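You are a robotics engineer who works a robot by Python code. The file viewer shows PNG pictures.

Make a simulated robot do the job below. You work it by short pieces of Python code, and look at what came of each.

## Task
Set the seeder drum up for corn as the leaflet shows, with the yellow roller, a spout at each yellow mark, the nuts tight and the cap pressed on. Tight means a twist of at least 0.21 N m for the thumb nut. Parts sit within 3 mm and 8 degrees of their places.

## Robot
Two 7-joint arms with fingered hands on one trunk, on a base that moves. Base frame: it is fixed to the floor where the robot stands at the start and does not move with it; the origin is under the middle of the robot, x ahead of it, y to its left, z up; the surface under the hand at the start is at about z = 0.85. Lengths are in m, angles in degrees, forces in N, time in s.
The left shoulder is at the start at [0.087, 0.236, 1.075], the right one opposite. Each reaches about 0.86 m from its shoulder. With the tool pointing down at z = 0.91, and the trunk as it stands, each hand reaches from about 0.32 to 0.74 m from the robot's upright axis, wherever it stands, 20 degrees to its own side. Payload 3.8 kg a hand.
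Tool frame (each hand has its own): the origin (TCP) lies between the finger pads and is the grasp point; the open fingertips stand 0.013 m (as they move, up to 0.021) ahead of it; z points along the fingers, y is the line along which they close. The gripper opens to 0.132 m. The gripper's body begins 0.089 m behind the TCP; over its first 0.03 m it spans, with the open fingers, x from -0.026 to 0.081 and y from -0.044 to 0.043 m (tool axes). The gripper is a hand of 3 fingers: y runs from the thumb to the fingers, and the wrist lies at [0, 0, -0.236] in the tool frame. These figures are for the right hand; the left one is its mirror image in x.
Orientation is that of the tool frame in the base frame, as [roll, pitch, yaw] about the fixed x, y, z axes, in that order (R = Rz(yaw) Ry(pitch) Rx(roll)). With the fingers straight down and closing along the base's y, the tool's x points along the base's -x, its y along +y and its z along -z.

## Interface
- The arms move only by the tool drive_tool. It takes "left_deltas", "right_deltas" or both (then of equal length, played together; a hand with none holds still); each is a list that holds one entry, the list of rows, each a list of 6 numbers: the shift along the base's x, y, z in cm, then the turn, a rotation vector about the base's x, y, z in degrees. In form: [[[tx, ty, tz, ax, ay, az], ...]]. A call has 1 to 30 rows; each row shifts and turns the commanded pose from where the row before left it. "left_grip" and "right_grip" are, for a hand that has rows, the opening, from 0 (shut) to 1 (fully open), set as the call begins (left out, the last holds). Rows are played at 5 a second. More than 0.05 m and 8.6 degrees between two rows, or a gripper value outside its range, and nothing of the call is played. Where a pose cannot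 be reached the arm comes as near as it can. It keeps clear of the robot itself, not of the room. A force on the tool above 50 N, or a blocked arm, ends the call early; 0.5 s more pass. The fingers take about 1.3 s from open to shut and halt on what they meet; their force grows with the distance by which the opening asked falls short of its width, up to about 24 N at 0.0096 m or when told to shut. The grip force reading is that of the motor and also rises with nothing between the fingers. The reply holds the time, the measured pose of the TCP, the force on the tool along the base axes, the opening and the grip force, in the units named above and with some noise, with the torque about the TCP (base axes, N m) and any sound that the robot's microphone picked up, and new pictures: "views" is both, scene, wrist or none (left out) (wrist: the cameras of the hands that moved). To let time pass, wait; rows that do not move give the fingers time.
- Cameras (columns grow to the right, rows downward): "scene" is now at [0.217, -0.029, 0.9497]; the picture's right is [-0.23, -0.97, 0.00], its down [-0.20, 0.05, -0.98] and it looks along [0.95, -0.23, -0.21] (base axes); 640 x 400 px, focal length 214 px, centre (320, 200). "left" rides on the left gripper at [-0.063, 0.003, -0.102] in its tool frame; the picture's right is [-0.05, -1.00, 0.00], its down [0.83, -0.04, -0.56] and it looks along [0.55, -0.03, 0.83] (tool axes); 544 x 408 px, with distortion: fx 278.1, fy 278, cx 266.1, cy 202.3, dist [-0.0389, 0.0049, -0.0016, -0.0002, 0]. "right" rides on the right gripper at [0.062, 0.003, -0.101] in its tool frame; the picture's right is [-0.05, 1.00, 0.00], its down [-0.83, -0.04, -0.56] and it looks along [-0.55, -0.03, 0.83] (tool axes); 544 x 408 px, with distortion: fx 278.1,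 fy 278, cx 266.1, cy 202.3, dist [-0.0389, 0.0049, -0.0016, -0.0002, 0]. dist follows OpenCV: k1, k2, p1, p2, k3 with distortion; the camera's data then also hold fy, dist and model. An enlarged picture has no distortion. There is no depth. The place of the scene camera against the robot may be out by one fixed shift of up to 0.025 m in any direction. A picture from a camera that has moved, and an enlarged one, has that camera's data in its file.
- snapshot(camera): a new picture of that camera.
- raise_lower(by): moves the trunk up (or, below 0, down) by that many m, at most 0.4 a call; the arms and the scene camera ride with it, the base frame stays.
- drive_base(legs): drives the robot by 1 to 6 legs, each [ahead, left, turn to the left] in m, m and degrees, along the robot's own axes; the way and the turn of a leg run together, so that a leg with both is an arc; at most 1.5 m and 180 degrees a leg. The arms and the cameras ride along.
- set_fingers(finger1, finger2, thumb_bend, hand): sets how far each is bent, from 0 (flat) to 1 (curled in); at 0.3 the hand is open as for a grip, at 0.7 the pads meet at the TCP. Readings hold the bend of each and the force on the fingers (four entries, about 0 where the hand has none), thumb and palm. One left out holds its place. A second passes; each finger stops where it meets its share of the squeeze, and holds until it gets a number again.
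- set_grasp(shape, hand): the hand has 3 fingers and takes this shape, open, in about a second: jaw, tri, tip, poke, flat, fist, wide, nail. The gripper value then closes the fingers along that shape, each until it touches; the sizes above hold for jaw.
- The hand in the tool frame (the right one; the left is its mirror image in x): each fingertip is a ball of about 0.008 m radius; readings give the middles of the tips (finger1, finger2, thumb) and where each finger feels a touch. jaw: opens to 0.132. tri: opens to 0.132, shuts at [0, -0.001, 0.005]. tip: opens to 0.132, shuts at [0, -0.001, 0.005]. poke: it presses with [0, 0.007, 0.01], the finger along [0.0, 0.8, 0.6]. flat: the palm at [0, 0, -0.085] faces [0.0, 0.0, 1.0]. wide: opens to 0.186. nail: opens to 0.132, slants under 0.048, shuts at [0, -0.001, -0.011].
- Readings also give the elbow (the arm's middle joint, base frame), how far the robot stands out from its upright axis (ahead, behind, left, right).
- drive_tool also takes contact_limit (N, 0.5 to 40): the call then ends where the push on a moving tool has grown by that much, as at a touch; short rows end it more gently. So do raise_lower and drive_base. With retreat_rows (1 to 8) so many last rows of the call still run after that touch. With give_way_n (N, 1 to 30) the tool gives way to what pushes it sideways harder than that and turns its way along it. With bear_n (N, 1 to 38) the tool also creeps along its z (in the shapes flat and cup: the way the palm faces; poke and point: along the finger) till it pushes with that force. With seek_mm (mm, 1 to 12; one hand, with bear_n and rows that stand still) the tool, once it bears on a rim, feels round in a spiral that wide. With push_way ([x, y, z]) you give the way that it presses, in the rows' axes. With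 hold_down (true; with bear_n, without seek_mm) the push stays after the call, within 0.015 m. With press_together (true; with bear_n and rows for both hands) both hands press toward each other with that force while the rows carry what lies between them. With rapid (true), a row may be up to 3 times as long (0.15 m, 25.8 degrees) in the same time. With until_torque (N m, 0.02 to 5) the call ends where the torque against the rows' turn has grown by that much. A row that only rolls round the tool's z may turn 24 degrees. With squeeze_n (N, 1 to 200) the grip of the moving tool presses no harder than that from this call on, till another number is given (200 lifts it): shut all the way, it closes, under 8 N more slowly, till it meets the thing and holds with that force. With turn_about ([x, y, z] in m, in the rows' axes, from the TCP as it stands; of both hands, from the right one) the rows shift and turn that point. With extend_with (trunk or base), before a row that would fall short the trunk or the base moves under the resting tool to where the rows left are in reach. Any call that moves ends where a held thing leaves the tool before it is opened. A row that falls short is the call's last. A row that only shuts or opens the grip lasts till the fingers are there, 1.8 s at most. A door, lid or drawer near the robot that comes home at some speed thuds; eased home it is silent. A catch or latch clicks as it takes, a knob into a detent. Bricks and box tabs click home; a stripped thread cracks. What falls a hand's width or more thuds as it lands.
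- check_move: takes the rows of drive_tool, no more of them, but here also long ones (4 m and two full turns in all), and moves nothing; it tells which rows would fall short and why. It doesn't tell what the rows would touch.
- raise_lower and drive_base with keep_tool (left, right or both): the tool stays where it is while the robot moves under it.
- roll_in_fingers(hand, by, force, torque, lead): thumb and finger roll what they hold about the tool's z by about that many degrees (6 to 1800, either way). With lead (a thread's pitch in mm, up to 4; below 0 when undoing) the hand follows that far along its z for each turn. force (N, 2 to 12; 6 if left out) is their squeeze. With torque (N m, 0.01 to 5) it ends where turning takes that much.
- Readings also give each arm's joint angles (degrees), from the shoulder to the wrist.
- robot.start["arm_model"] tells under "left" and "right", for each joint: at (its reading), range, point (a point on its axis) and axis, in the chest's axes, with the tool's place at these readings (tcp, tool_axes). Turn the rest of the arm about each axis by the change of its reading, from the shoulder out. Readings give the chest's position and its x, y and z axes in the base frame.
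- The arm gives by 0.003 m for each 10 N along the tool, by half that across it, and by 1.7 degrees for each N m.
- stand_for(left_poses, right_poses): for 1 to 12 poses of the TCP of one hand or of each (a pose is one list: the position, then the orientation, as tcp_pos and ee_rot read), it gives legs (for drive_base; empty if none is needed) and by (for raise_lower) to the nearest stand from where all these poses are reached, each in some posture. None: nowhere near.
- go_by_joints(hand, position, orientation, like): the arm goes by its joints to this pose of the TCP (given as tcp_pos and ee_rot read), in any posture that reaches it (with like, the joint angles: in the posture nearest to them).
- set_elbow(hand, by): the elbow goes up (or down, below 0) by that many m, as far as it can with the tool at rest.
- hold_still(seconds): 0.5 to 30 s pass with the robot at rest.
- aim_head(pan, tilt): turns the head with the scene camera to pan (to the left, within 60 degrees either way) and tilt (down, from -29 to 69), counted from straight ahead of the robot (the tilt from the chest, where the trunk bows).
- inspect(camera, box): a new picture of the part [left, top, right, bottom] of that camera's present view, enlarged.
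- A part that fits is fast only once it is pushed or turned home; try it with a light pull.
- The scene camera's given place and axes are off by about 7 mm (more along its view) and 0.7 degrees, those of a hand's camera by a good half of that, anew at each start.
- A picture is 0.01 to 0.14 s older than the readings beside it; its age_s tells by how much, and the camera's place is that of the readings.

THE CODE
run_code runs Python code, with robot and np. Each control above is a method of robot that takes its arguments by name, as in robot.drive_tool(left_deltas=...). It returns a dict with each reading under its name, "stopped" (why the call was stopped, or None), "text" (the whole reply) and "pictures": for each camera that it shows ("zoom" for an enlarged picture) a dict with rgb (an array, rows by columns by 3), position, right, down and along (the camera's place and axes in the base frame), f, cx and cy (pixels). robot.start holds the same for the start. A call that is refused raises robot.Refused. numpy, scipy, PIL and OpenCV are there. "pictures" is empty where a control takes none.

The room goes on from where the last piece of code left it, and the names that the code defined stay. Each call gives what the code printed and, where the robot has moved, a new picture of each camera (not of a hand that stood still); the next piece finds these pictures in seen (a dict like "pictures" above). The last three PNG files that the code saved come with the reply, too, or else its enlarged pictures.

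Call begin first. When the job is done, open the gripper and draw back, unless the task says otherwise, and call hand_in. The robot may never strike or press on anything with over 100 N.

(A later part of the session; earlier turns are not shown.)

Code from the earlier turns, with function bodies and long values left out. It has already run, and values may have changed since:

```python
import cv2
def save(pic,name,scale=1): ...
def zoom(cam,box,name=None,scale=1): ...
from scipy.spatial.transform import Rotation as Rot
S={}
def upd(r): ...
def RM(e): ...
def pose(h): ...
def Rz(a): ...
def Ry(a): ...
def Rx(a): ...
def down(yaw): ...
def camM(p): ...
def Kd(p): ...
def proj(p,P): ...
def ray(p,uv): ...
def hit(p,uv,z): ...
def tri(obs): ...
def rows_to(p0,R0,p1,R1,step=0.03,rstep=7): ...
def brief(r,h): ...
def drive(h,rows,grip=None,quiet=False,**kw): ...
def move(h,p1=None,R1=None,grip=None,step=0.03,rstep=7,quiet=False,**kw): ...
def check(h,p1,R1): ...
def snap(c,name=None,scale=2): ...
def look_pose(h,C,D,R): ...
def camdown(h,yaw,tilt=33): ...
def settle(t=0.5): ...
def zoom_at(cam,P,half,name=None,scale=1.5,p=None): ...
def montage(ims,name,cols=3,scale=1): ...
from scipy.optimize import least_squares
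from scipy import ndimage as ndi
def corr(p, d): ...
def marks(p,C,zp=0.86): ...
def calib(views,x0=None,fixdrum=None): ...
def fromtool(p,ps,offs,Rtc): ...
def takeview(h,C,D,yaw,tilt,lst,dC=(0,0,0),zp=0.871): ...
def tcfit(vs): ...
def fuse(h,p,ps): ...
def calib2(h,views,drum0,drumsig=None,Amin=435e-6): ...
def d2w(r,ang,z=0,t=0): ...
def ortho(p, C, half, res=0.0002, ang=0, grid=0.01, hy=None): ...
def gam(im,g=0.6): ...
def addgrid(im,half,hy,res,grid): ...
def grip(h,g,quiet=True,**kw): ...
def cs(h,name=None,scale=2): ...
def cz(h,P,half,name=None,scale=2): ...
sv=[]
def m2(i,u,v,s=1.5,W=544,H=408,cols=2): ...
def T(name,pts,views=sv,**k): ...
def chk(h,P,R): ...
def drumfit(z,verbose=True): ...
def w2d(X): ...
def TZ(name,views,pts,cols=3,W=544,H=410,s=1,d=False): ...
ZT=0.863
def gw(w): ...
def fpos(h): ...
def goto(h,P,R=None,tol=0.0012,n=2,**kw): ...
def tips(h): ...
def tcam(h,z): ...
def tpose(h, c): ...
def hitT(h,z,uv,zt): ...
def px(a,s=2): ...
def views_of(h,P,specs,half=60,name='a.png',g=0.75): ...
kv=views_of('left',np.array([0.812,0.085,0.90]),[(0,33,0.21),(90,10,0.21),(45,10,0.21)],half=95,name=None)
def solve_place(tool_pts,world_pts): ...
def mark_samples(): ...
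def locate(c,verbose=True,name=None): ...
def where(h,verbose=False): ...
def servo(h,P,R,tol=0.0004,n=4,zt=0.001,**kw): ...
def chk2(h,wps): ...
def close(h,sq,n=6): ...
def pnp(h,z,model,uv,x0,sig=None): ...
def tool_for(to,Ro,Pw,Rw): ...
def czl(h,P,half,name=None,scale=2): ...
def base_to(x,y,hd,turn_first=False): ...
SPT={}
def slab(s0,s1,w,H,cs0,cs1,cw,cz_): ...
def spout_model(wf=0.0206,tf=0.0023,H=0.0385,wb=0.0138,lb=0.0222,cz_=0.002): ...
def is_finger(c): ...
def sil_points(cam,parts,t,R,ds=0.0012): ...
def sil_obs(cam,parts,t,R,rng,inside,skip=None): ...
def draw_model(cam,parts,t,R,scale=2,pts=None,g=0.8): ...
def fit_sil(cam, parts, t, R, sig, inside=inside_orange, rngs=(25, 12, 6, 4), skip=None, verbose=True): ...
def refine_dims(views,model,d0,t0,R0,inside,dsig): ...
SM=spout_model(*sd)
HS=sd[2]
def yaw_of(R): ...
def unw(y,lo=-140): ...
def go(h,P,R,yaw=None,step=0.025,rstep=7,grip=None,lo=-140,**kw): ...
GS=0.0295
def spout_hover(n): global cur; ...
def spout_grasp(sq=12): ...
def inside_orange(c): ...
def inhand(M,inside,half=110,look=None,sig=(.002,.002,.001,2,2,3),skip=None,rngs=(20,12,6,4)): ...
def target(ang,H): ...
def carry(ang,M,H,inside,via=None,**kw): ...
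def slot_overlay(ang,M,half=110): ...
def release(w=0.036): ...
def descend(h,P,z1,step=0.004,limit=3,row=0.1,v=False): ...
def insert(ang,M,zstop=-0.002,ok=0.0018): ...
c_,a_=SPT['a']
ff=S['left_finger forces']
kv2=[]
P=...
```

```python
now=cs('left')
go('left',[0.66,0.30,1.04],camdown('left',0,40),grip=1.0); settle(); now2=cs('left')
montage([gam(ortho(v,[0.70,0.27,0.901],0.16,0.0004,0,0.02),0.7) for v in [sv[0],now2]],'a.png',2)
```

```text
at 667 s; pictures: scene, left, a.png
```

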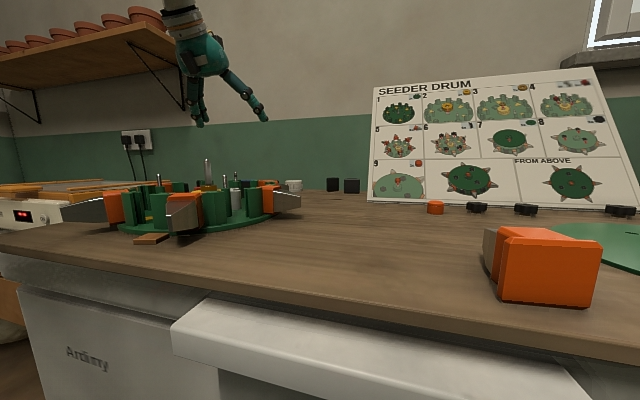

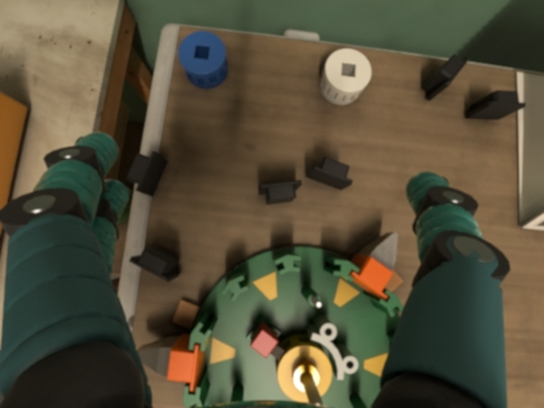

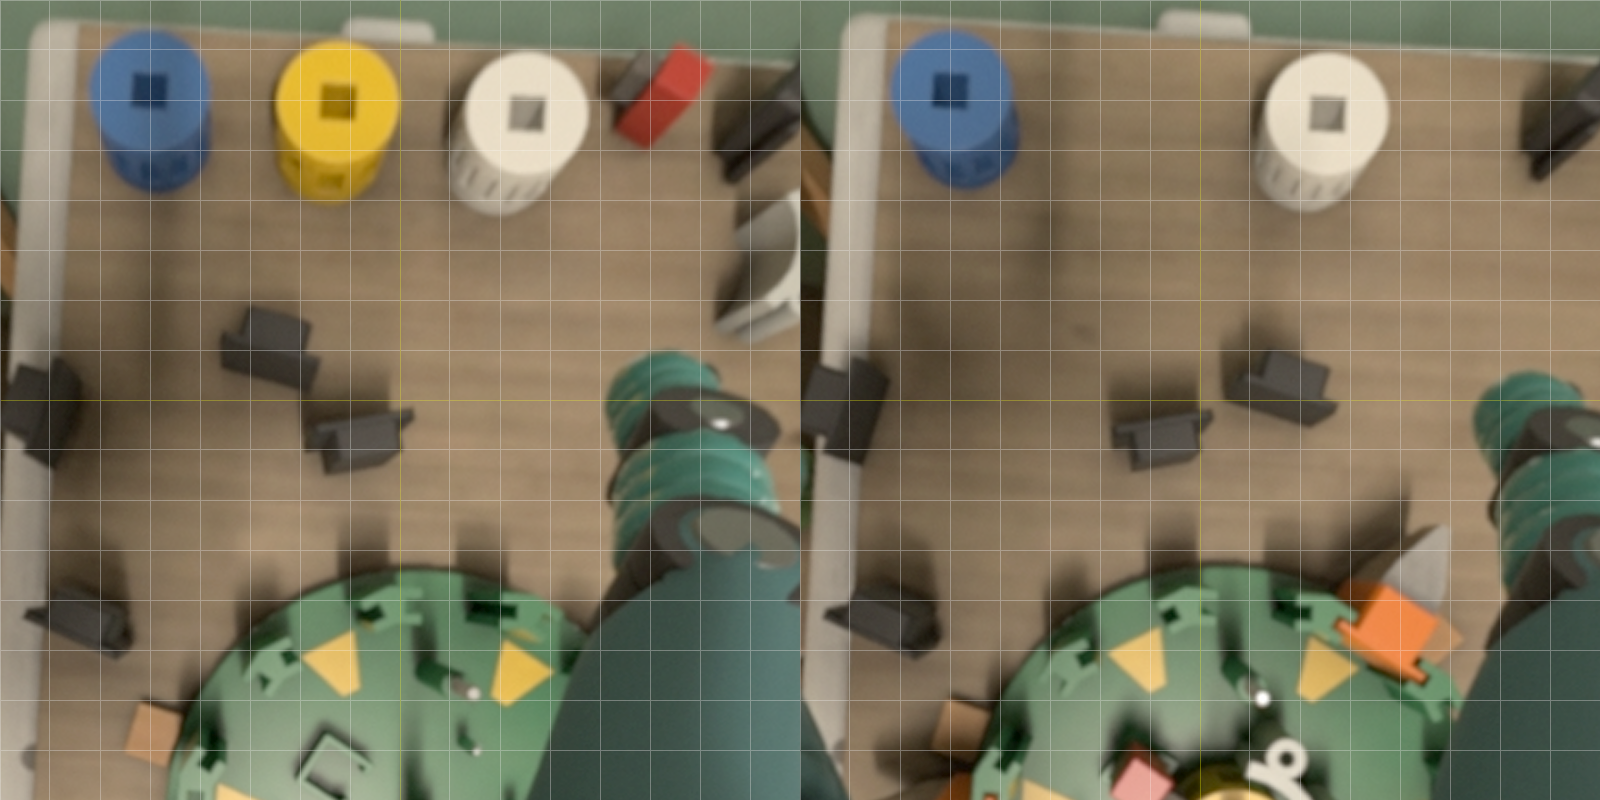

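```python
go('left',[0.50,0.10,1.0],down(100))
c_,a_=SPT['c']; P=c_+Rz(a_)[:,0]*GS
print(chk2('left',[([P[0],P[1],0.99],down(a_+180)),([P[0],P[1],0.892],down(a_+180))]))
spout_hover('c'); spout_grasp(); montage([cur['im0'],cur['im1']],'a.png',2)
```

```text
every row is in reach
fit n 131 moved mm [ 1.5 -0.9 -0.1] deg [ 0.  -0.   0.5] med res px 0.12
[ 0.3554 -0.0899  0.9017] 1.7516386949844671
t=679.4 left p=[ 0.387  -0.0893  0.9102] e=[179.9, 0.3, 2.2] F=[-0.1, 0.1, -0.3] T=[-0.01, 0.01, -0.01] w=0.0385 g=0.0 stop=None
at [-0.8641  0.3197 -0.4836]
closed w 0.0171 g 11.6 [7.0, 4.7, 0.0, 0.1, 11.8, 0.1] [-0.0115  0.0182  0.0061  0.0115  0.0155  0.0058  0.0003 -0.0172  0.004 ] F [1.2, -0.2, -0.3]
fit n 128 moved mm [-1.5 -1.  -0.2] deg [1.1 0.  0.9] med res px 0.22
in hand [-0.03   -0.0007 -0.01  ]
at 685 s; pictures: scene, left, a.png
```

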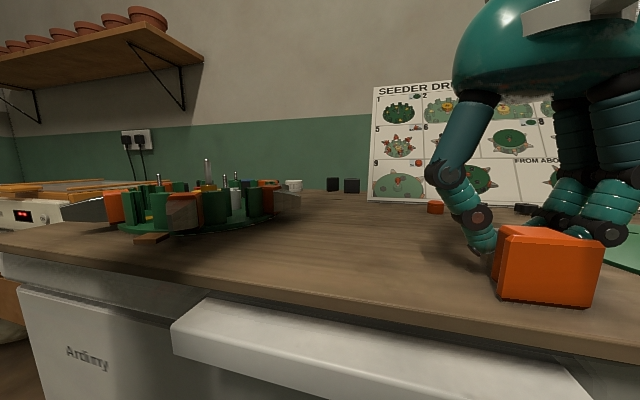

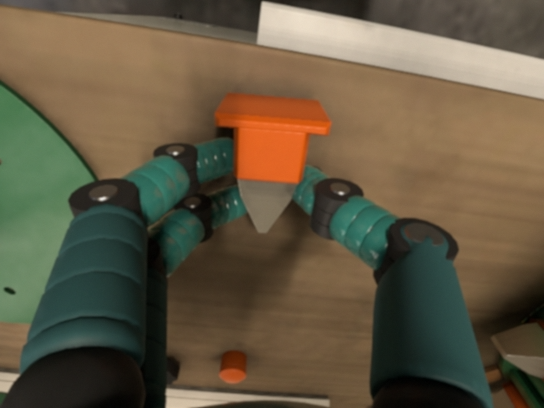

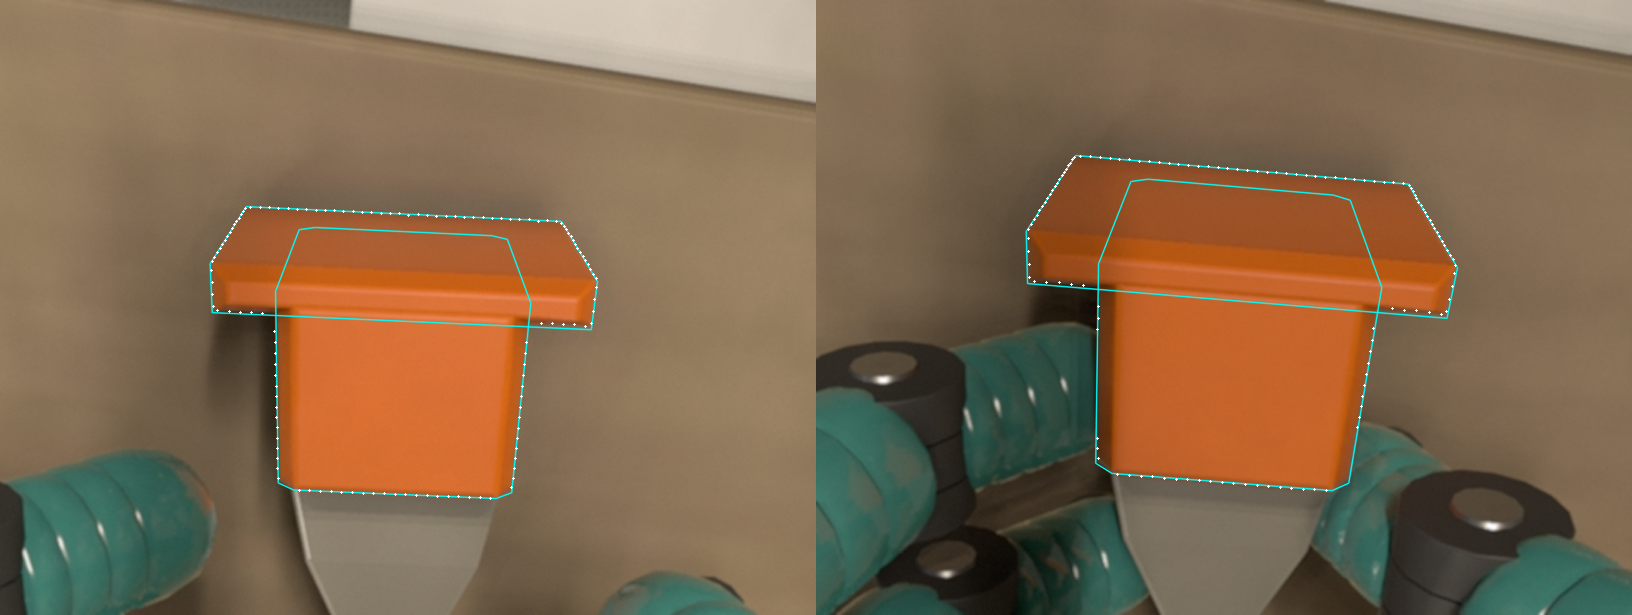

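```python
carry(0,SM,HS,inside_orange); z=insert(0,SM)
```

```text
go: off by 0.0208 0.6 time_s: 687.2
left_tcp_pos: [0.3862, -0.0897, 0.9692]
left_ee_rot: [179.7, 0.8, 2.1]
left_contact_force: [0.0, 0.7, 0.4]
left_wrist_torque: [-0.05, 0.01, 0.02]
left_width: 0.017
left_grip_force: 12.0
left_shape: jaw
left_bend: [0.63, 0.66, 0.65]
left_finger forces: [6.9, 4.9, 0.0, 0.0, 11.7, 0.0]
le
Traceback (most recent call last):
  File "code89", line 2, in <module>
    carry(0,SM,HS,inside_orange); z=insert(0,SM)
    ~~~~~^^^^^^^^^^^^^^^^^^^^^^^
  File "code74", line 14, in carry
    p,Rn=pose('left'); go('left',[p[0],p[1],0.99],Rn,step=0.015)
                       ~~^^^^^^^^^^^^^^^^^^^^^^^^^^^^^^^^^^^^^^^
  File "code73", line 16, in go
    if e>0.006 or er>2: print('go: off by',round(e,4),round(er,1),r['text'][:300]); raise RuntimeError('go fell short')
                                                                                    ^^^^^^^^^^^^^^^^^^^^^^^^^^^^^^^^^^^
RuntimeError: go fell short
at 687 s; pictures: scene, left
```

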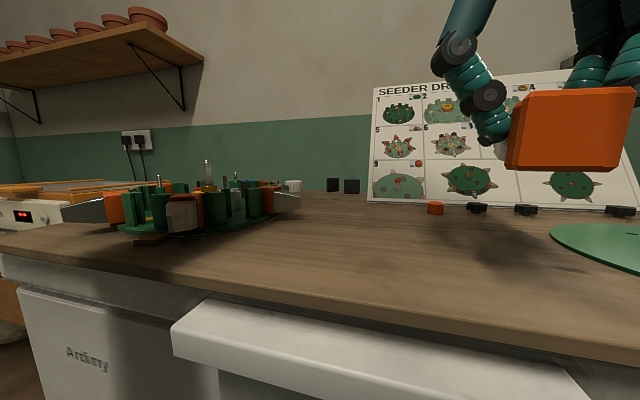

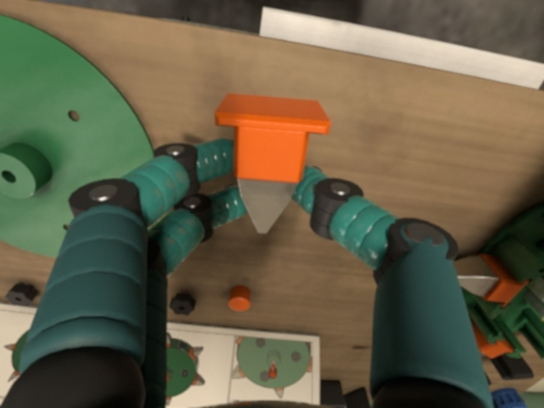

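```python
print({k:v for k,v in S.items() if not k.startswith('right')})
p,Rn=pose('left'); print(chk('left',[0.47,0.0,0.97],Rn))
r=move('left',[0.47,0.0,0.97],Rn,step=0.02); print(r['text'][-400:])
```

```text
{'stopped': None, 'time_s': 687.2, 'left_tcp_pos': [0.3862, -0.0897, 0.9692], 'left_ee_rot': [179.7, 0.8, 2.1], 'left_contact_force': [0.0, 0.7, 0.4], 'left_wrist_torque': [-0.05, 0.01, 0.02], 'left_width': 0.017, 'left_grip_force': 12.0, 'left_shape': 'jaw', 'left_bend': [0.63, 0.66, 0.65], 'left_finger forces': [6.9, 4.9, 0.0, 0.0, 11.7, 0.0], 'left_fingertips': [[-0.0115, 0.0182, 0.0061], [0.0115, 0.0155, 0.0058], [0.0003, -0.0172, 0.004]], 'left_joint angles': [170.2, 34.7, -120.6, 107.7, -35.6, 56.5, 172.2], 'left_elbow': [0.3285, 0.1651, 1.3491], 'trunk travel left (down, up)': [-0.374, 0.108], 'robot x, y, heading': [0.0191, -0.0002, -7.9], 'stands out': [0.424, 0.28, 0.297, 0.594], 'chest position': [0.0603, -0.0067, 1.0745], 'chest axes': [[0.8842, -0.1237, -0.4505], [0.1386, 0.9904, 0.0], [0.4462, -0.0624, 0.8928]], 'head pan, tilt': [20.1, 10.0], 'arm_model': {'left': {'at': [96.23, 71.74, -33.3, 125.41, -70.74, 114.06, -9.74], 'range': [[-66.0, 170.0], [-23.0, 147.0], [-147.0, 147.0], [2.0, 144.0], [-164.0, 164.0], [-115.0, 115.0], [-172.0, 172.0]], 'point': [[0.02, 0.1739, 0.0], [0.0403, 0.2362, 0.0216], [0.096, 0.3097, 0.0507], [0.2366, 0.4644, 0.1407], [0.2523, 0.3874, 0.202], [0.243, 0.2053, 0.2898], [0.2678, 0.2053, 0.2407]], 'axis': [[0.0, -0.9553, -0.2955], [-0.1085, -0.2938, 0.9497], [-0.5766, -0.7596, -0.3009], [0.7364, -0.3236, -0.5941], [0.0457, 0.8999, -0.4337], [0.8801, 0.1692, 0.4437], [-0.4502, 0.0, 0.8929]], 'slides': [False, False, False, False, False, False, False], 'tcp': [0.3494, 0.2053, 0.0787], 'tool_axes': [[-0.8929, 0.0, -0.4502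], [0.0, 1.0, 0.0], [0.4502, 0.0, -0.8929]]}, 'right': {'at': [131.45, 57.19, -49.07, 109.45, 124.58, -115.07, 4.73], 'range': [[-66.0, 170.0], [-23.0, 147.0], [-147.0, 147.0], [2.0, 144.0], [-164.0, 164.0], [-115.0, 115.0], [-172.0, 172.0]], 'point': [[0.02, -0.1739, 0.0], [0.0353, -0.2329, 0.0324], [0.0908, -0.2778, 0.0976], [0.2183, -0.3591, 0.2677], [0.2092, -0.2783, 0.3254], [0.1572, -0.0957, 0.3955], [0.182, -0.0957, 0.3464]], 'axis': [[0.0, -0.9553, 0.2955], [0.662, -0.2215, -0.7161], [0.5741, -0.4643, 0.6744], [-0.8158, -0.3944, 0.423], [-0.2568, 0.9024, 0.3461], [0.8897, 0.0808, 0.4494], [0.4508, 0.0012, -0.8926]], 'slides': [False, False, False, False, False, False, False], 'tcp': [0.2638, -0.0955, 0.1845], 'tool_axes': [[-0.8926, 0.0016, -0.4508], [0.0009, 1.0, 0.0018], [0.4508, 0.0012, -0.8926]]}}, "left joints allow a turn about the tool's z of": [360.0, 0.0], 'left_mean force': [0.14, 0.01, -0.14], 'left hand out of reach, approached as far as the arm can': 'row 5 (row 5: joint 1, 7 at its end (1 is at the shoulder); short by 0.007 m and 1.0 degrees)', 'left_touch': [[-0.0113, 0.0145, 0.0061], [0.01, 0.0089, 0.0049], [-0.0013, -0.0123, 0.0041]], 'stopped in row 11 (left hand)': "the force on the tool changed by as much as was asked; the commanded pose now lies on the row's line, as far along as the tool got", 'stopped in row 9 (left hand)': "the force on the tool changed by as much as was asked; the commanded pose now lies on the row's line, as far along as the tool got", 'stopped in row 8 (left hand)': "the force on the tool changed by as much as was asked; the commanded pose now lies on the row's line, as far along as the tool got", 'stopped in row 19 (left hand)': "the force on the tool changed by as much as was asked; the commanded pose now lies on the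 row's line, as far along as the tool got", 'stopped in row 4 (left hand)': "the force on the tool changed by as much as was asked; the commanded pose now lies on the row's line, as far along as the tool got", 'stopped in row 3 (left hand)': "the force on the tool changed by as much as was asked; the commanded pose now lies on the row's line, as far along as the tool got", 'stopped in row 5 (left hand)': "the force on the tool changed by as much as was asked; the commanded pose now lies on the row's line, as far along as the tool got", 'stopped in row 2 (left hand)': "the force on the tool changed by as much as was asked; the commanded pose now lies on the row's line, as far along as the tool got"}
every row is in reach
t=689.1 left p=[0.4706 0.0004 0.9693] e=[179.7, 0.8, 1.6] F=[0.2, 0.9, 0.7] T=[0.03, -0.02, -0.02] w=0.0169 g=12.0 stop=None
]
right_elbow: [0.1244, -0.5435, 1.1928]
left joints allow a turn about the tool's z of: [350.0, -10.0]
trunk travel left (down, up): [-0.374, 0.108]
robot x, y, heading: [0.0192, -0.0002, -7.9]
stands out: [0.499, 0.28, 0.378, 0.594]
chest position: [0.0605, -0.0066, 1.0745]
chest axes: [[0.8841, -0.1237, -0.4507], [0.1386, 0.9904, -0.0001], [0.4463, -0.0624, 0.8927]]
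head pan, tilt: [20.1, 10.0]
at 689 s; pictures: scene, left
```

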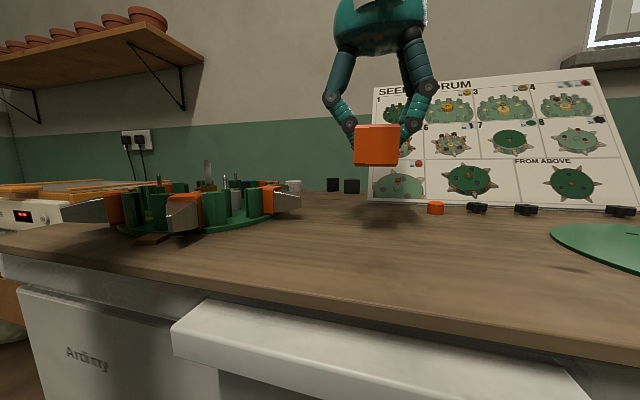

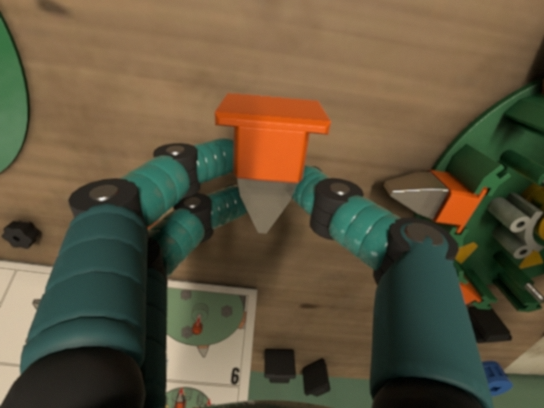

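```python
def upd(r):
    for k in [k for k in S if 'stopped in' in k or 'out of reach' in k]: S.pop(k)
    for k,v in r.items():
        if k not in('pictures','text','arm_model'): S[k]=v
    return r
Pp,Rp=target(0,HS)
print(chk2('left',[([0.53,0.08,0.99],down(175)),([0.6,0.28,0.99],down(180)),([Pp[0],Pp[1],0.99],Rp),(Pp,Rp)]))
go('left',[0.53,0.08,0.975],down(175))
carry(0,SM,HS,inside_orange,via=([0.6,0.28,0.99],down(180))); z=insert(0,SM)
```

```text
every row is in reach
fit n 123 moved mm [-0.6 -1.   0.7] deg [-1.6  1.9 -0.1] med res px 0.25
in hand [-0.0306 -0.0018 -0.0093] [6.9, 5.0, 0.1, 0.1, 11.9, 0.0]
target [0.6343 0.3112 0.8991] [-179.5    2.2   27.8]
locate n 69 shift [0.0004 0.0002 0.0001] rot [-0.01 -0.01  0.01] bias 0.00012 res 0.048 mm
[-1.4291  1.0536 54.5253]
  err mm [  1.4  -1.  -10.5] deg [ 0.85  2.6  -0.09] F [-0.1, 0.3, -0.8]
  err mm [-1.1 -0.6 -0.4] deg [-0.44  0.28 -0.03] F [0.1, 0.5, -0.4]
  err mm [ 0.5 -0.2  0.7] deg [ 0.26 -0.15  0.02] F [0.4, -0.2, -0.8]
  err mm [ 0.3  0.8 -1.3] deg [ 0.21 -0.11 -0.  ] F [0.1, 0.4, -1.3]
  stop stopped in row 5 (left hand): the force on the tool changed by as much at [0.6347 0.3111 0.9042] err [-0.4  0.1 -5. ] F [-1.6, 0.0, -1.3]
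  stop stopped in row 4 (left hand): the force on the tool changed by as much at [0.634  0.3111 0.8999] err [ 0.3  0.2 -0.8] F [-0.2, 1.2, 1.5]
height over the seat mm 0.6 [6.2, 5.6, 0.0, 0.1, 13.4, 0.1]
at 724 s; pictures: scene, left, a.png
```

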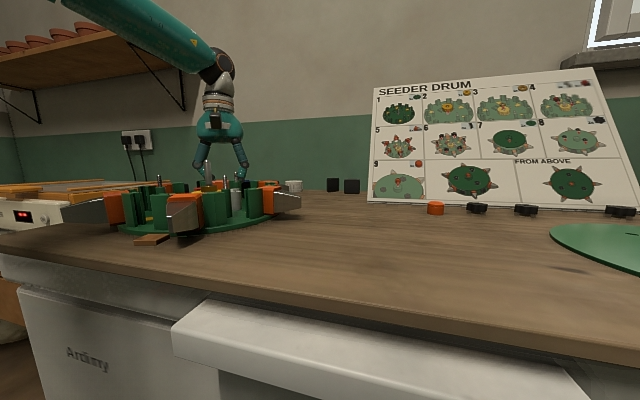

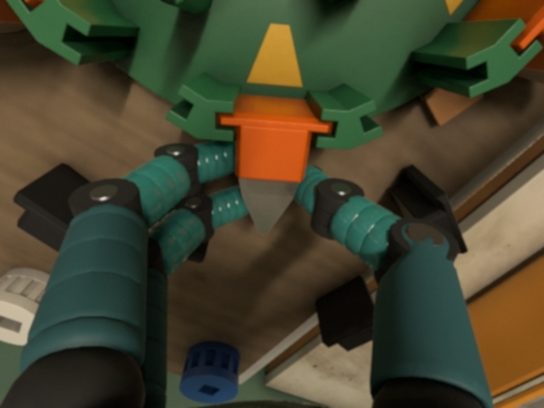

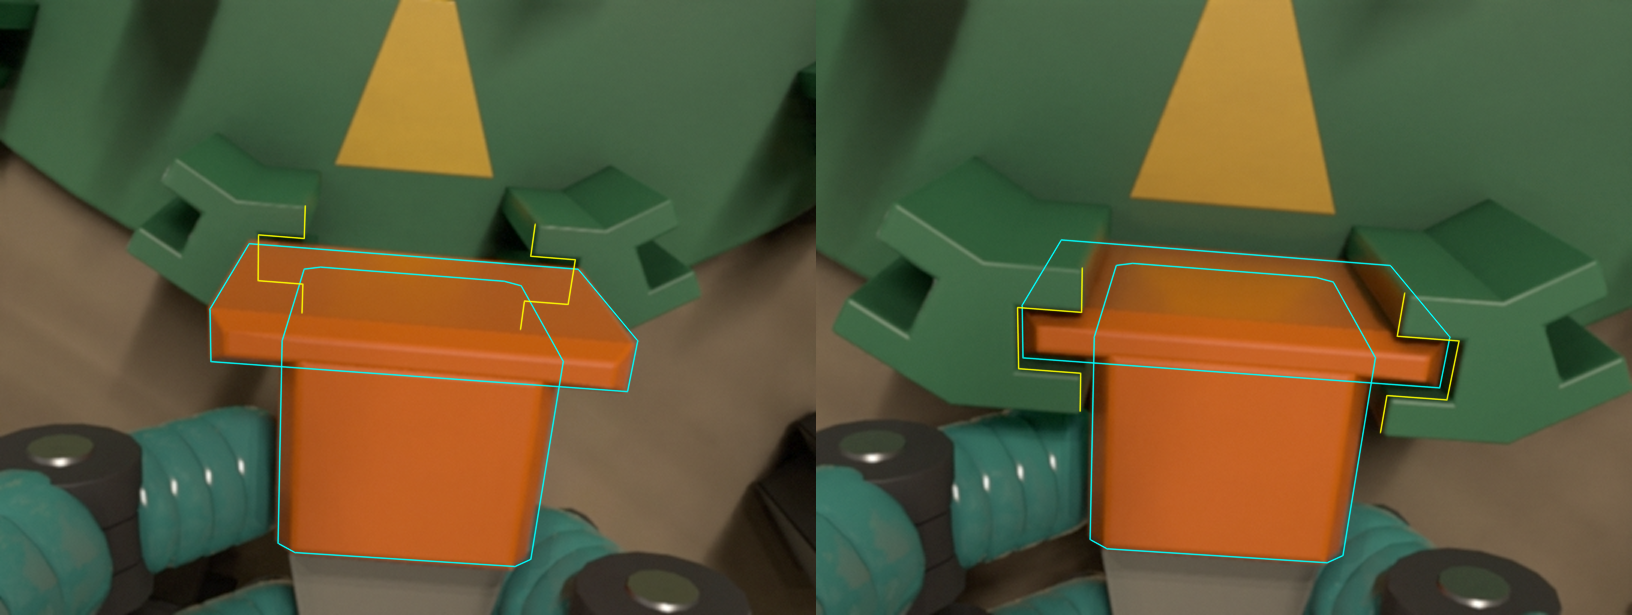

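```python
release(0.033)
def blank_model(wf=0.0208,tf=0.0024,H=0.0385,wb=0.0140,lb=0.0148,cz_=0.002): 
    return [slab(-tf,tf,wf,H,0.0011,0.0011,0.0018,cz_),slab(0,lb,wb,H,0,0.0007,0.002,cz_)]
for v,pts in [(kv[0],[(420,260),(345,262),(400,290),(390,215),(380,150),(330,270)]),(kv[1],[(215,290),(190,240),(215,250),(270,280),(340,120),(330,90),(400,125)])]:
    print([tuple(v['rgb'][y-1:y+2,x-1:x+2].mean((0,1)).round().astype(int).tolist()) for x,y in pts])
def inside_dark(c): return (c[...,1]<95)&(c[...,0]<1.2*c[...,1]+2)&(c[...,2]>0.80*c[...,1]-1)&(c[...,1]<1.15*c[...,0]+2)
ims=[]
for v in kv+kv2:
    sm=cv2.GaussianBlur(v['rgb'].astype(np.float32),(0,0),1); ims.append((inside_dark(sm)[...,None]*np.array([120,0,120])+gam(v['rgb'],.7)*0.53).astype(np.uint8))
montage(ims,'a.png',3)
```

```text
[(51, 47, 42), (3, 3, 2), (54, 50, 44), (38, 31, 19), (69, 55, 37), (15, 12, 5)]
[(26, 23, 19), (18, 14, 9), (10, 6, 4), (41, 32, 20), (25, 23, 18), (27, 21, 14), (30, 24, 12)]
at 729 s; pictures: scene, left, a.png
```

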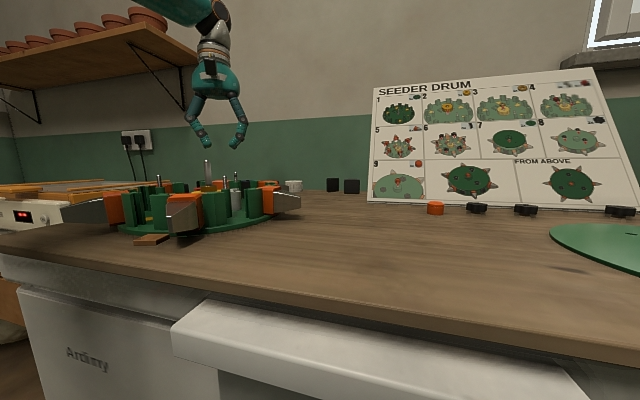

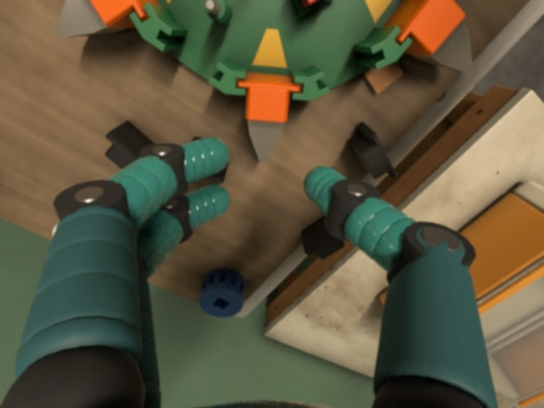

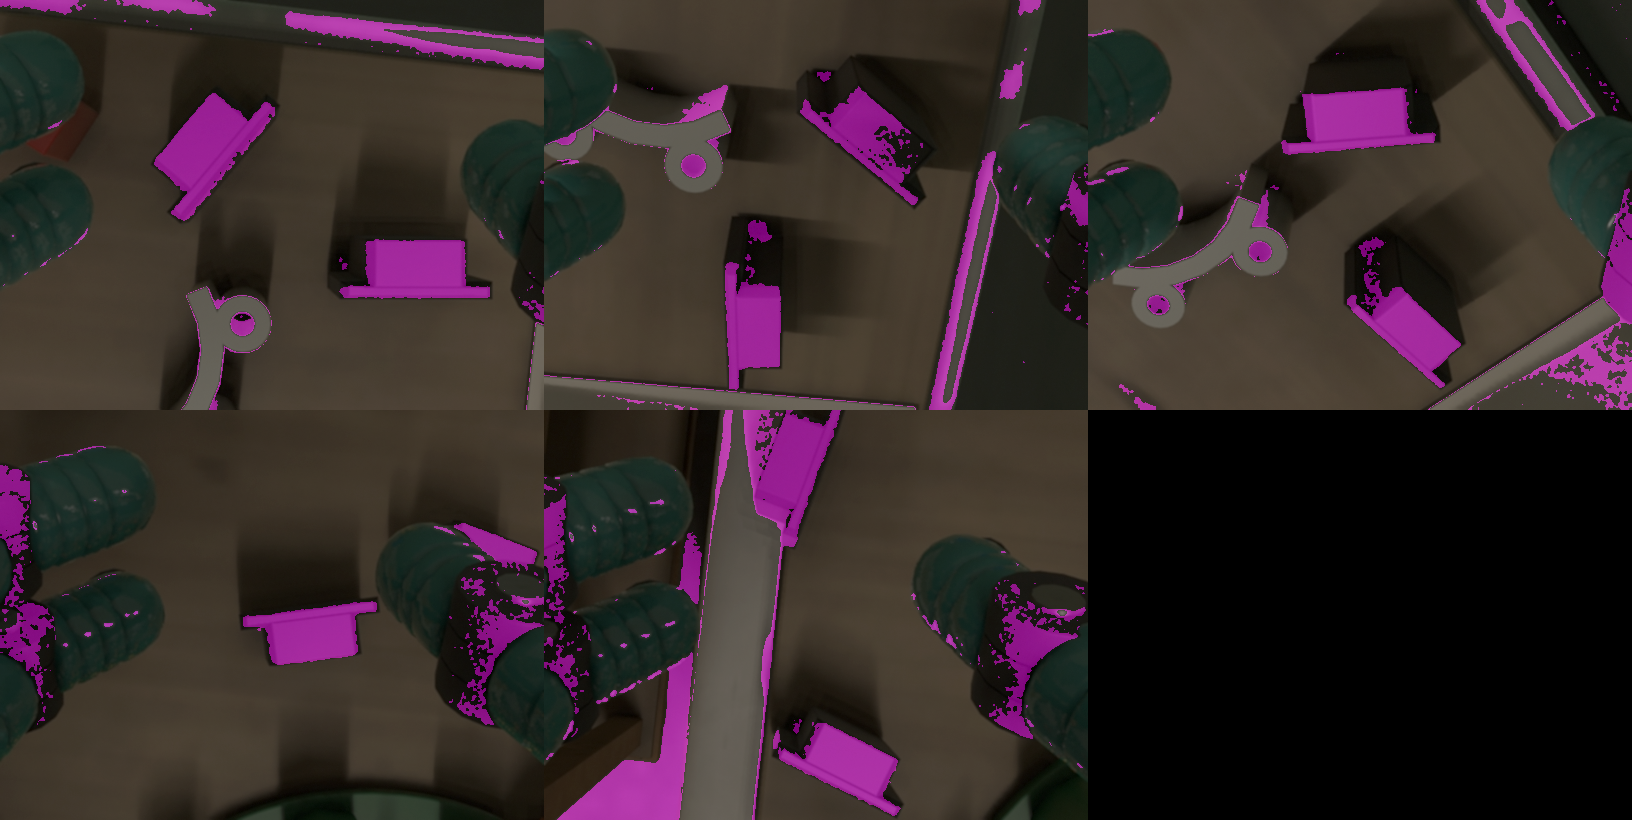

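```python
def grad_img(cam,sg=1.0):
    im=cv2.GaussianBlur((255*(cam['rgb']/255.)**0.5).astype(np.float32),(0,0),sg)
    return cv2.Sobel(im,cv2.CV_32F,1,0,ksize=3)/8,cv2.Sobel(im,cv2.CV_32F,0,1,ksize=3)/8
def gsample(G,uv,N):
    u=uv[...,0].astype(np.float32); v=uv[...,1].astype(np.float32)
    gx=cv2.remap(G[0],u,v,cv2.INTER_LINEAR); gy=cv2.remap(G[1],u,v,cv2.INTER_LINEAR)
    return np.linalg.norm(gx*N[...,0,None]+gy*N[...,1,None],axis=-1)
def fit_edge(cam,parts,t,R,sig,up=(0,0,1),span=0.004,aspan=5,verbose=True,**kw):
    t0,R0=np.array(t,float),R.copy(); up=np.array(up,float)
    fm=ndi.binary_dilation(ndi.binary_opening(is_finger(cv2.GaussianBlur(cam['rgb'].astype(np.float32),(0,0),1.5))&(cam['rgb'][...,1]>18),iterations=2),iterations=4).astype(np.float32)
    G=grad_img(cam,1.6); G=[g*(1-fm)[...,None] for g in G]; best=(-1,)
    d=np.arange(-span,span+1e-6,0.0003); DX=np.array([(a,b_,0) for a in d for b_ in d])
    for an_ in np.arange(-aspan,aspan+0.1,1.0):
        Ra=Rz(an_)@R0; P,N,_=sil_points(cam,parts,t0,Ra); Q=(P@Ra.T+t0)[None]+DX[:,None]
        sc=np.sqrt(gsample(G,proj(cam,Q.reshape(-1,3)).reshape(len(DX),-1,2),N[None])).mean(1); k=sc.argmax()
        if sc[k]>best[0]: best=(sc[k],an_,DX[k])
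    x=np.r_[best[2],0,0,np.radians(best[1])]; sg=np.r_[sig[:3],np.radians(sig[3:])]; G=grad_img(cam,0.9)
    for rng in (7,5,3,3):
        t,R=t0+x[:3],Rot.from_rotvec(x[3:]).as_matrix()@R0
        P,N,_=sil_points(cam,parts,t,R); uv=proj(cam,P@R.T+t); s=np.arange(-rng-2,rng+2.01,0.25)
        Q=uv[:,None]+N[:,None]*s[None,:,None]; g=gsample(G,Q,N[:,None])
        bad=cv2.remap(fm,Q[...,0].astype(np.float32),Q[...,1].astype(np.float32),cv2.INTER_NEAREST,borderValue=1).any(1)
        k=(g*np.exp(-(s/rng)**2/2))[:,8:-8].argmax(1)+8; ok=(~bad)&(g[np.arange(len(k)),k]>3)
        e=np.array([(g[i,k[i]-6:k[i]+7]**2@s[k[i]-6:k[i]+7])/((g[i,k[i]-6:k[i]+7]**2).sum()+1e-9) for i in range(len(k))])
        UV=(uv+N*e[:,None])[ok]; P=P[ok]; N=N[ok]
        def f(x):
            u=proj(cam,P@(Rot.from_rotvec(x[3:]).as_matrix()@R0).T+t0+x[:3]); r=((u-UV)*N).sum(1)
            return np.r_[0.6*np.sign(r)*np.sqrt(np.log1p(r*r)),x/sg]
        x=least_squares(f,x,x_scale=[.001]*3+[.01]*3).x
    t,R=t0+x[:3],Rot.from_rotvec(x[3:]).as_matrix()@R0; r=((proj(cam,P@R.T+t)-UV)*N).sum(1)
    if verbose: print('fit n',len(P),'score',round(best[0],2),'moved mm',(x[:3]*1000).round(1),'deg',np.degrees(x[3:]).round(1),'med res px',np.median(abs(r)).round(2))
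    return t,R,UV
BM=blank_model(); HB=0.0385; ZB=ZT+HB
BL={'1':((0.8235,0.099),54),'2':((0.7895,0.045),2),'3':((0.700,0.236),-18),'4':((0.690,0.284),190),'5':((0.697,0.412),72),'6':((0.606,0.401),-25)}
ims=[]
for v,n in [(kv[0],'1'),(kv[1],'1'),(kv[2],'1'),(kv[0],'2'),(kv[1],'2'),(kv2[0],'4')]:
    t,R,UV=fit_edge(v,BM,np.r_[BL[n][0],ZB],Rz(BL[n][1]),[.004,.004,.0006,.01,.01,4]); print(n,t,yaw_of(-R)); ims.append(draw_model(v,BM,t,R,1,UV,0.5))
montage(ims,'a.png',3)
```

```text
fit n 101 score 2.76 moved mm [ 0.4 -0.2 -0.4] deg [ 0.  -0.  -1.5] med res px 0.27
1 [0.8239 0.0988 0.9011] 52.476684894931246
fit n 111 score 3.08 moved mm [ 0.1  0.1 -0.6] deg [-0.   0.  -1.6] med res px 0.34
1 [0.8236 0.0991 0.9009] 52.368601230402554
fit n 114 score 3.17 moved mm [ 0.7 -0.8 -0.3] deg [-0.   0.  -1.7] med res px 0.35
1 [0.8242 0.0982 0.9012] 52.30454602995121
fit n 100 score 3.05 moved mm [ 1.  -0.1 -0.4] deg [-0.   0.   0.3] med res px 0.3
2 [0.7905 0.0449 0.9011] 2.25136686160553
fit n 127 score 3.21 moved mm [ 0.6  0.  -0.4] deg [ 0.   0.  -0.2] med res px 0.61
2 [0.7901 0.045  0.9011] 1.8444923982175334
fit n 93 score 3.04 moved mm [ 0.9 -0.2 -0.5] deg [-0.  -0.   0.1] med res px 0.54
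4 [0.6909 0.2838 0.901 ] -169.90249698472732
at 729 s; pictures: a.png
```

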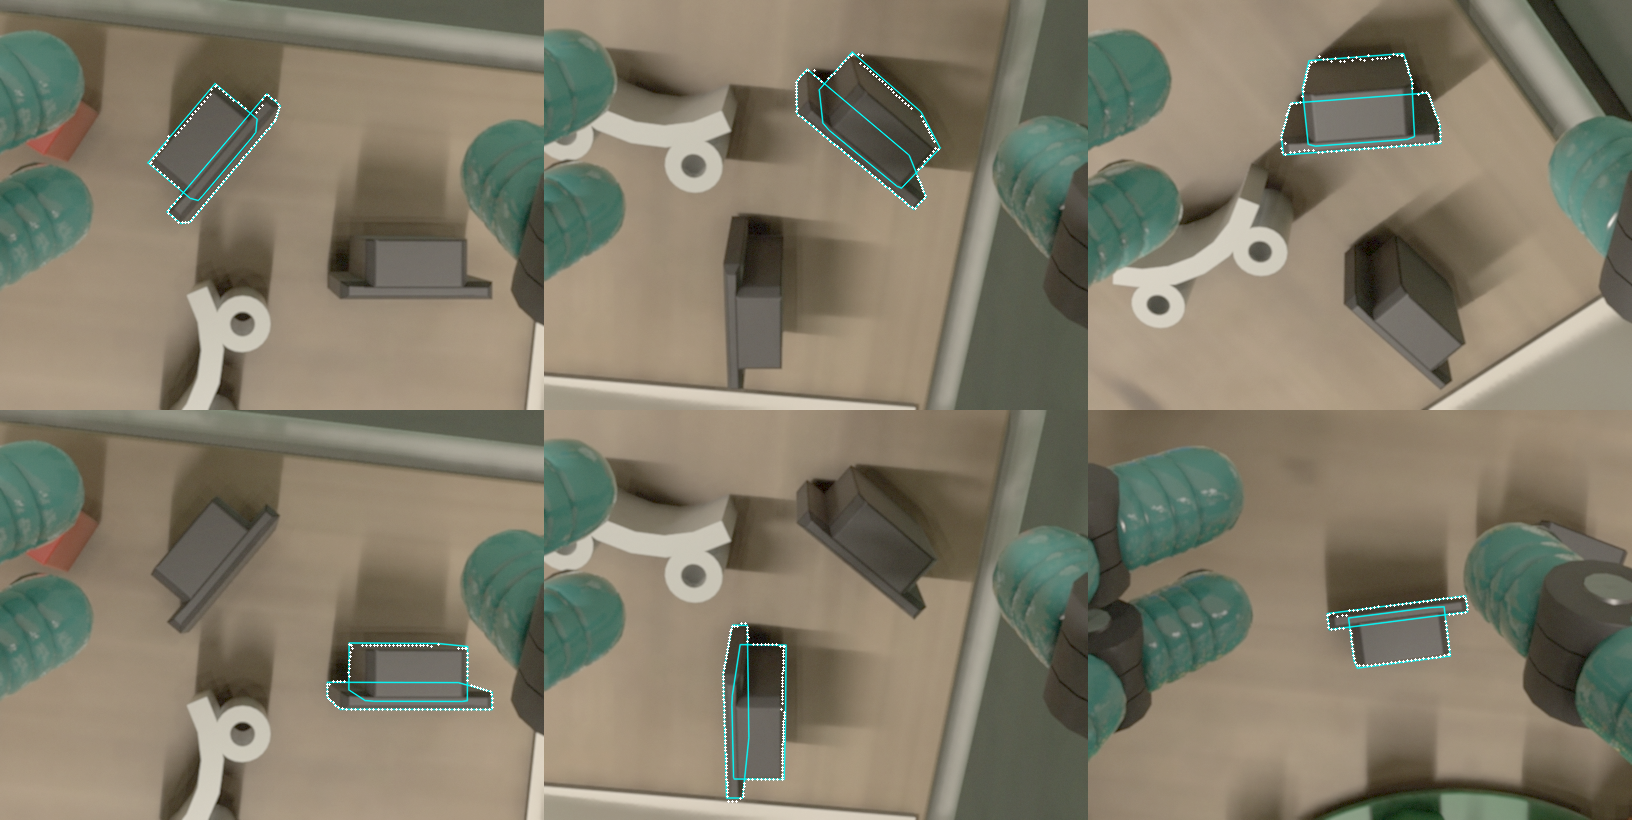

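```python
HB=0.0382; ZB=ZT+HB
def blank_model(wf=0.0208,tf=0.0024,H=HB,wb=0.0138,lb=0.0142,cz_=0.002): 
    return [slab(-tf,tf,wf,H,0.0011,0.0011,0.0018,cz_),slab(0,lb,wb,H,0,0.0,0.002,cz_)]
BM=blank_model(); BS=0.006; BD=0.002
def blank_R(a_,flip=False,tilt=None):
    R=down(a_+(90 if flip else -90)); return R if tilt is None else tilt@R
def blank_hover(n,flip=False,tilt=None,yaw=None):
    global cur
    c_,a_=BL[n]; t=np.r_[c_[:2],ZB]; R=blank_R(a_,flip,tilt); P=t+Rz(a_)[:,0]*BS
    go('left',[P[0],P[1],0.985],R,grip=gw(0.040),yaw=yaw)
    go('left',P+[0,0,0.026],R,step=0.015,yaw=yaw); settle()
    z=cz('left',t+Rz(a_)[:,0]*0.005-[0,0,0.015],80)
    t,Ro,UV=fit_edge(z,BM,t,Rz(a_),[.005,.005,.0005,.01,.01,5],span=0.005,aspan=6)
    a_=yaw_of(-Ro); cur=dict(t=np.r_[t[:2],ZB],a=a_,im0=draw_model(z,BM,t,Ro,1.5,UV,0.5),flip=flip,tilt=tilt); print(cur['t'],a_)
def blank_grasp(sq=10):
    t,a_=cur['t'],cur['a']; R=blank_R(a_,cur['flip'],cur['tilt']); P=t+Rz(a_)[:,0]*BS-[0,0,BD]
    grip('left',gw(0.025))
    goto('left',P+[0,0,0.018],R,tol=0.001,contact_limit=3)
    for k,dz in enumerate([0.007,0.0]):
        settle(); z=cz('left',t+Rz(a_)[:,0]*0.005-[0,0,0.015],80); p,Rn=tpose('left',z)
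        t2,Ro,UV=fit_edge(z,BM,t,Rz(a_),[.002,.002,.0007,.01,.01,2],span=0.002,aspan=1)
        P2=t2+Rz(a_)[:,0]*BS-[0,0,BD-dz]; d=(P2-p)*100; n=int(np.ceil(abs(d[2])/0.2)); print('  step mm',(d*10).round(1))
        r=drive('left',[list(d/n)+[0,0,0]]*n,contact_limit=3,quiet=True)
        if r['stopped']: raise RuntimeError('touch on the way down')
    settle(); z=cz('left',t+Rz(a_)[:,0]*0.005-[0,0,0.015],80); p,Rn=tpose('left',z)
    t2,Ro,UV=fit_edge(z,BM,t,Rz(a_),[.002,.002,.0007,.01,.01,2],span=0.002,aspan=1)
    d=(t2+Rz(a_)[:,0]*BS-[0,0,BD]-p)*100; print('  left mm',(d*10).round(1))
    if np.linalg.norm(d[:2])>0.09 or abs(d[2])>0.12: drive('left',[list(d*0.8)+[0,0,0]],contact_limit=3,quiet=True)
    close('left',sq)
    z=cz('left',t+Rz(a_)[:,0]*0.005-[0,0,0.015],85); p,Rn=tpose('left',z); tz=tcam('left',z)
    to,Ro,UV=fit_edge(tz,BM,Rn.T@(t-p),Rn.T@Rz(a_),[.003,.003,.0008,2,2,5],span=0.004,aspan=6)
    cur.update(to=to,Ro=Ro,im1=draw_model(tz,BM,to,Ro,1.5,UV,0.5)); print('in hand',to)
blank_hover('4'); save(cur['im0'],'a.png')
```

```text
fit n 132 score 3.56 moved mm [ 2.   0.3 -0.2] deg [ 0.   0.  -0.2] med res px 0.32
[0.692  0.2843 0.9012] -170.212481048711
at 734 s; pictures: scene, left, a.png
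```

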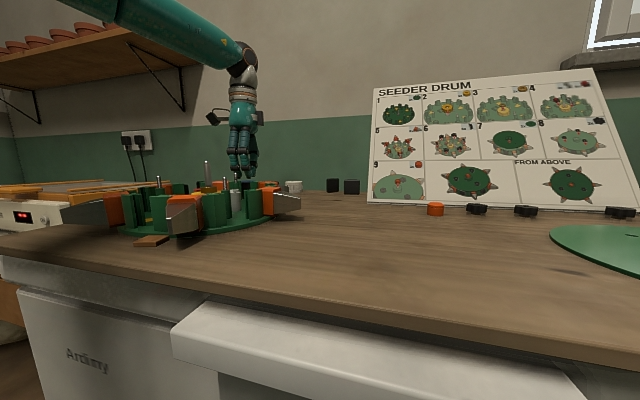

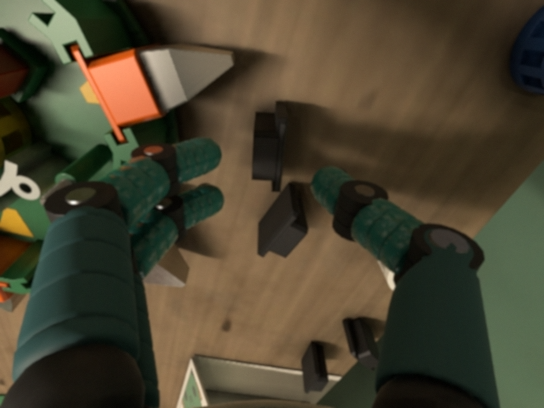

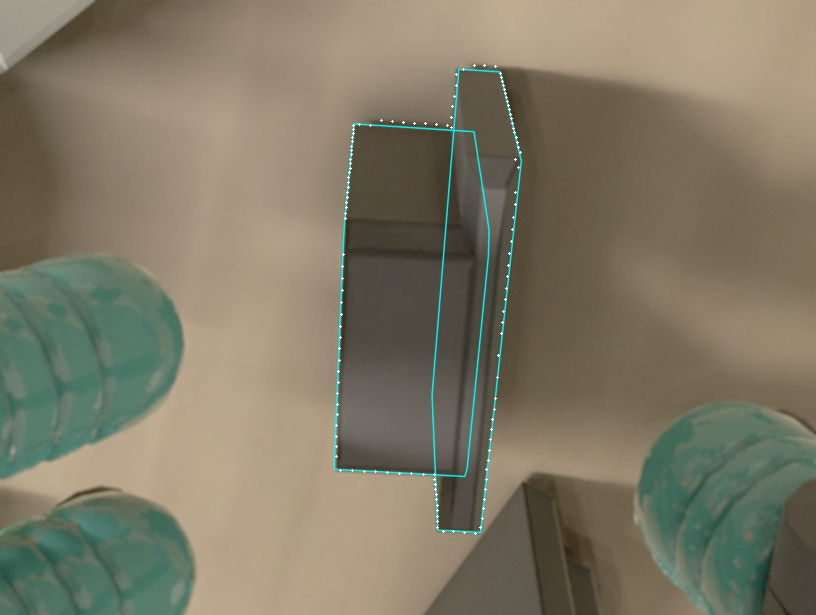

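```python
blank_grasp(); save(cur['im1'],'a.png')
```

```text
t=737.3 left p=[0.6859 0.2833 0.9174] e=[179.7, -0.1, -80.2] F=[0.2, -0.1, 0.8] T=[-0.03, -0.02, 0.04] w=0.0245 g=0.1 stop=None
fit n 132 score 3.6 moved mm [-0.7  0.4 -0.1] deg [0. 0. 0.] med res px 0.26
  step mm [ -0.2  -0.1 -11. ]
fit n 137 score 3.53 moved mm [-0.  -0.2  0.4] deg [ 0.   0.  -0.1] med res px 0.31
  step mm [ 0.  -0.2 -8.1]
fit n 143 score 3.39 moved mm [-0.1  0.3 -0.3] deg [ 0.   0.  -0.1] med res px 0.37
  left mm [-0.2 -0.2  1. ]
closed w 0.0127 g 10.4 [4.7, 4.0, 0.0, 0.0, 8.8, 0.0] [-0.0114  0.0132  0.0044  0.0125  0.0143  0.0049 -0.0002 -0.0146  0.0043] F [0.2, 0.5, 0.0]
fit n 120 score 2.83 moved mm [ 0.2 -0.7 -0.2] deg [ 1.  -0.5  1.6] med res px 0.35
in hand [ 0.0007 -0.0065 -0.0035]
at 744 s; pictures: scene, left, a.png
```

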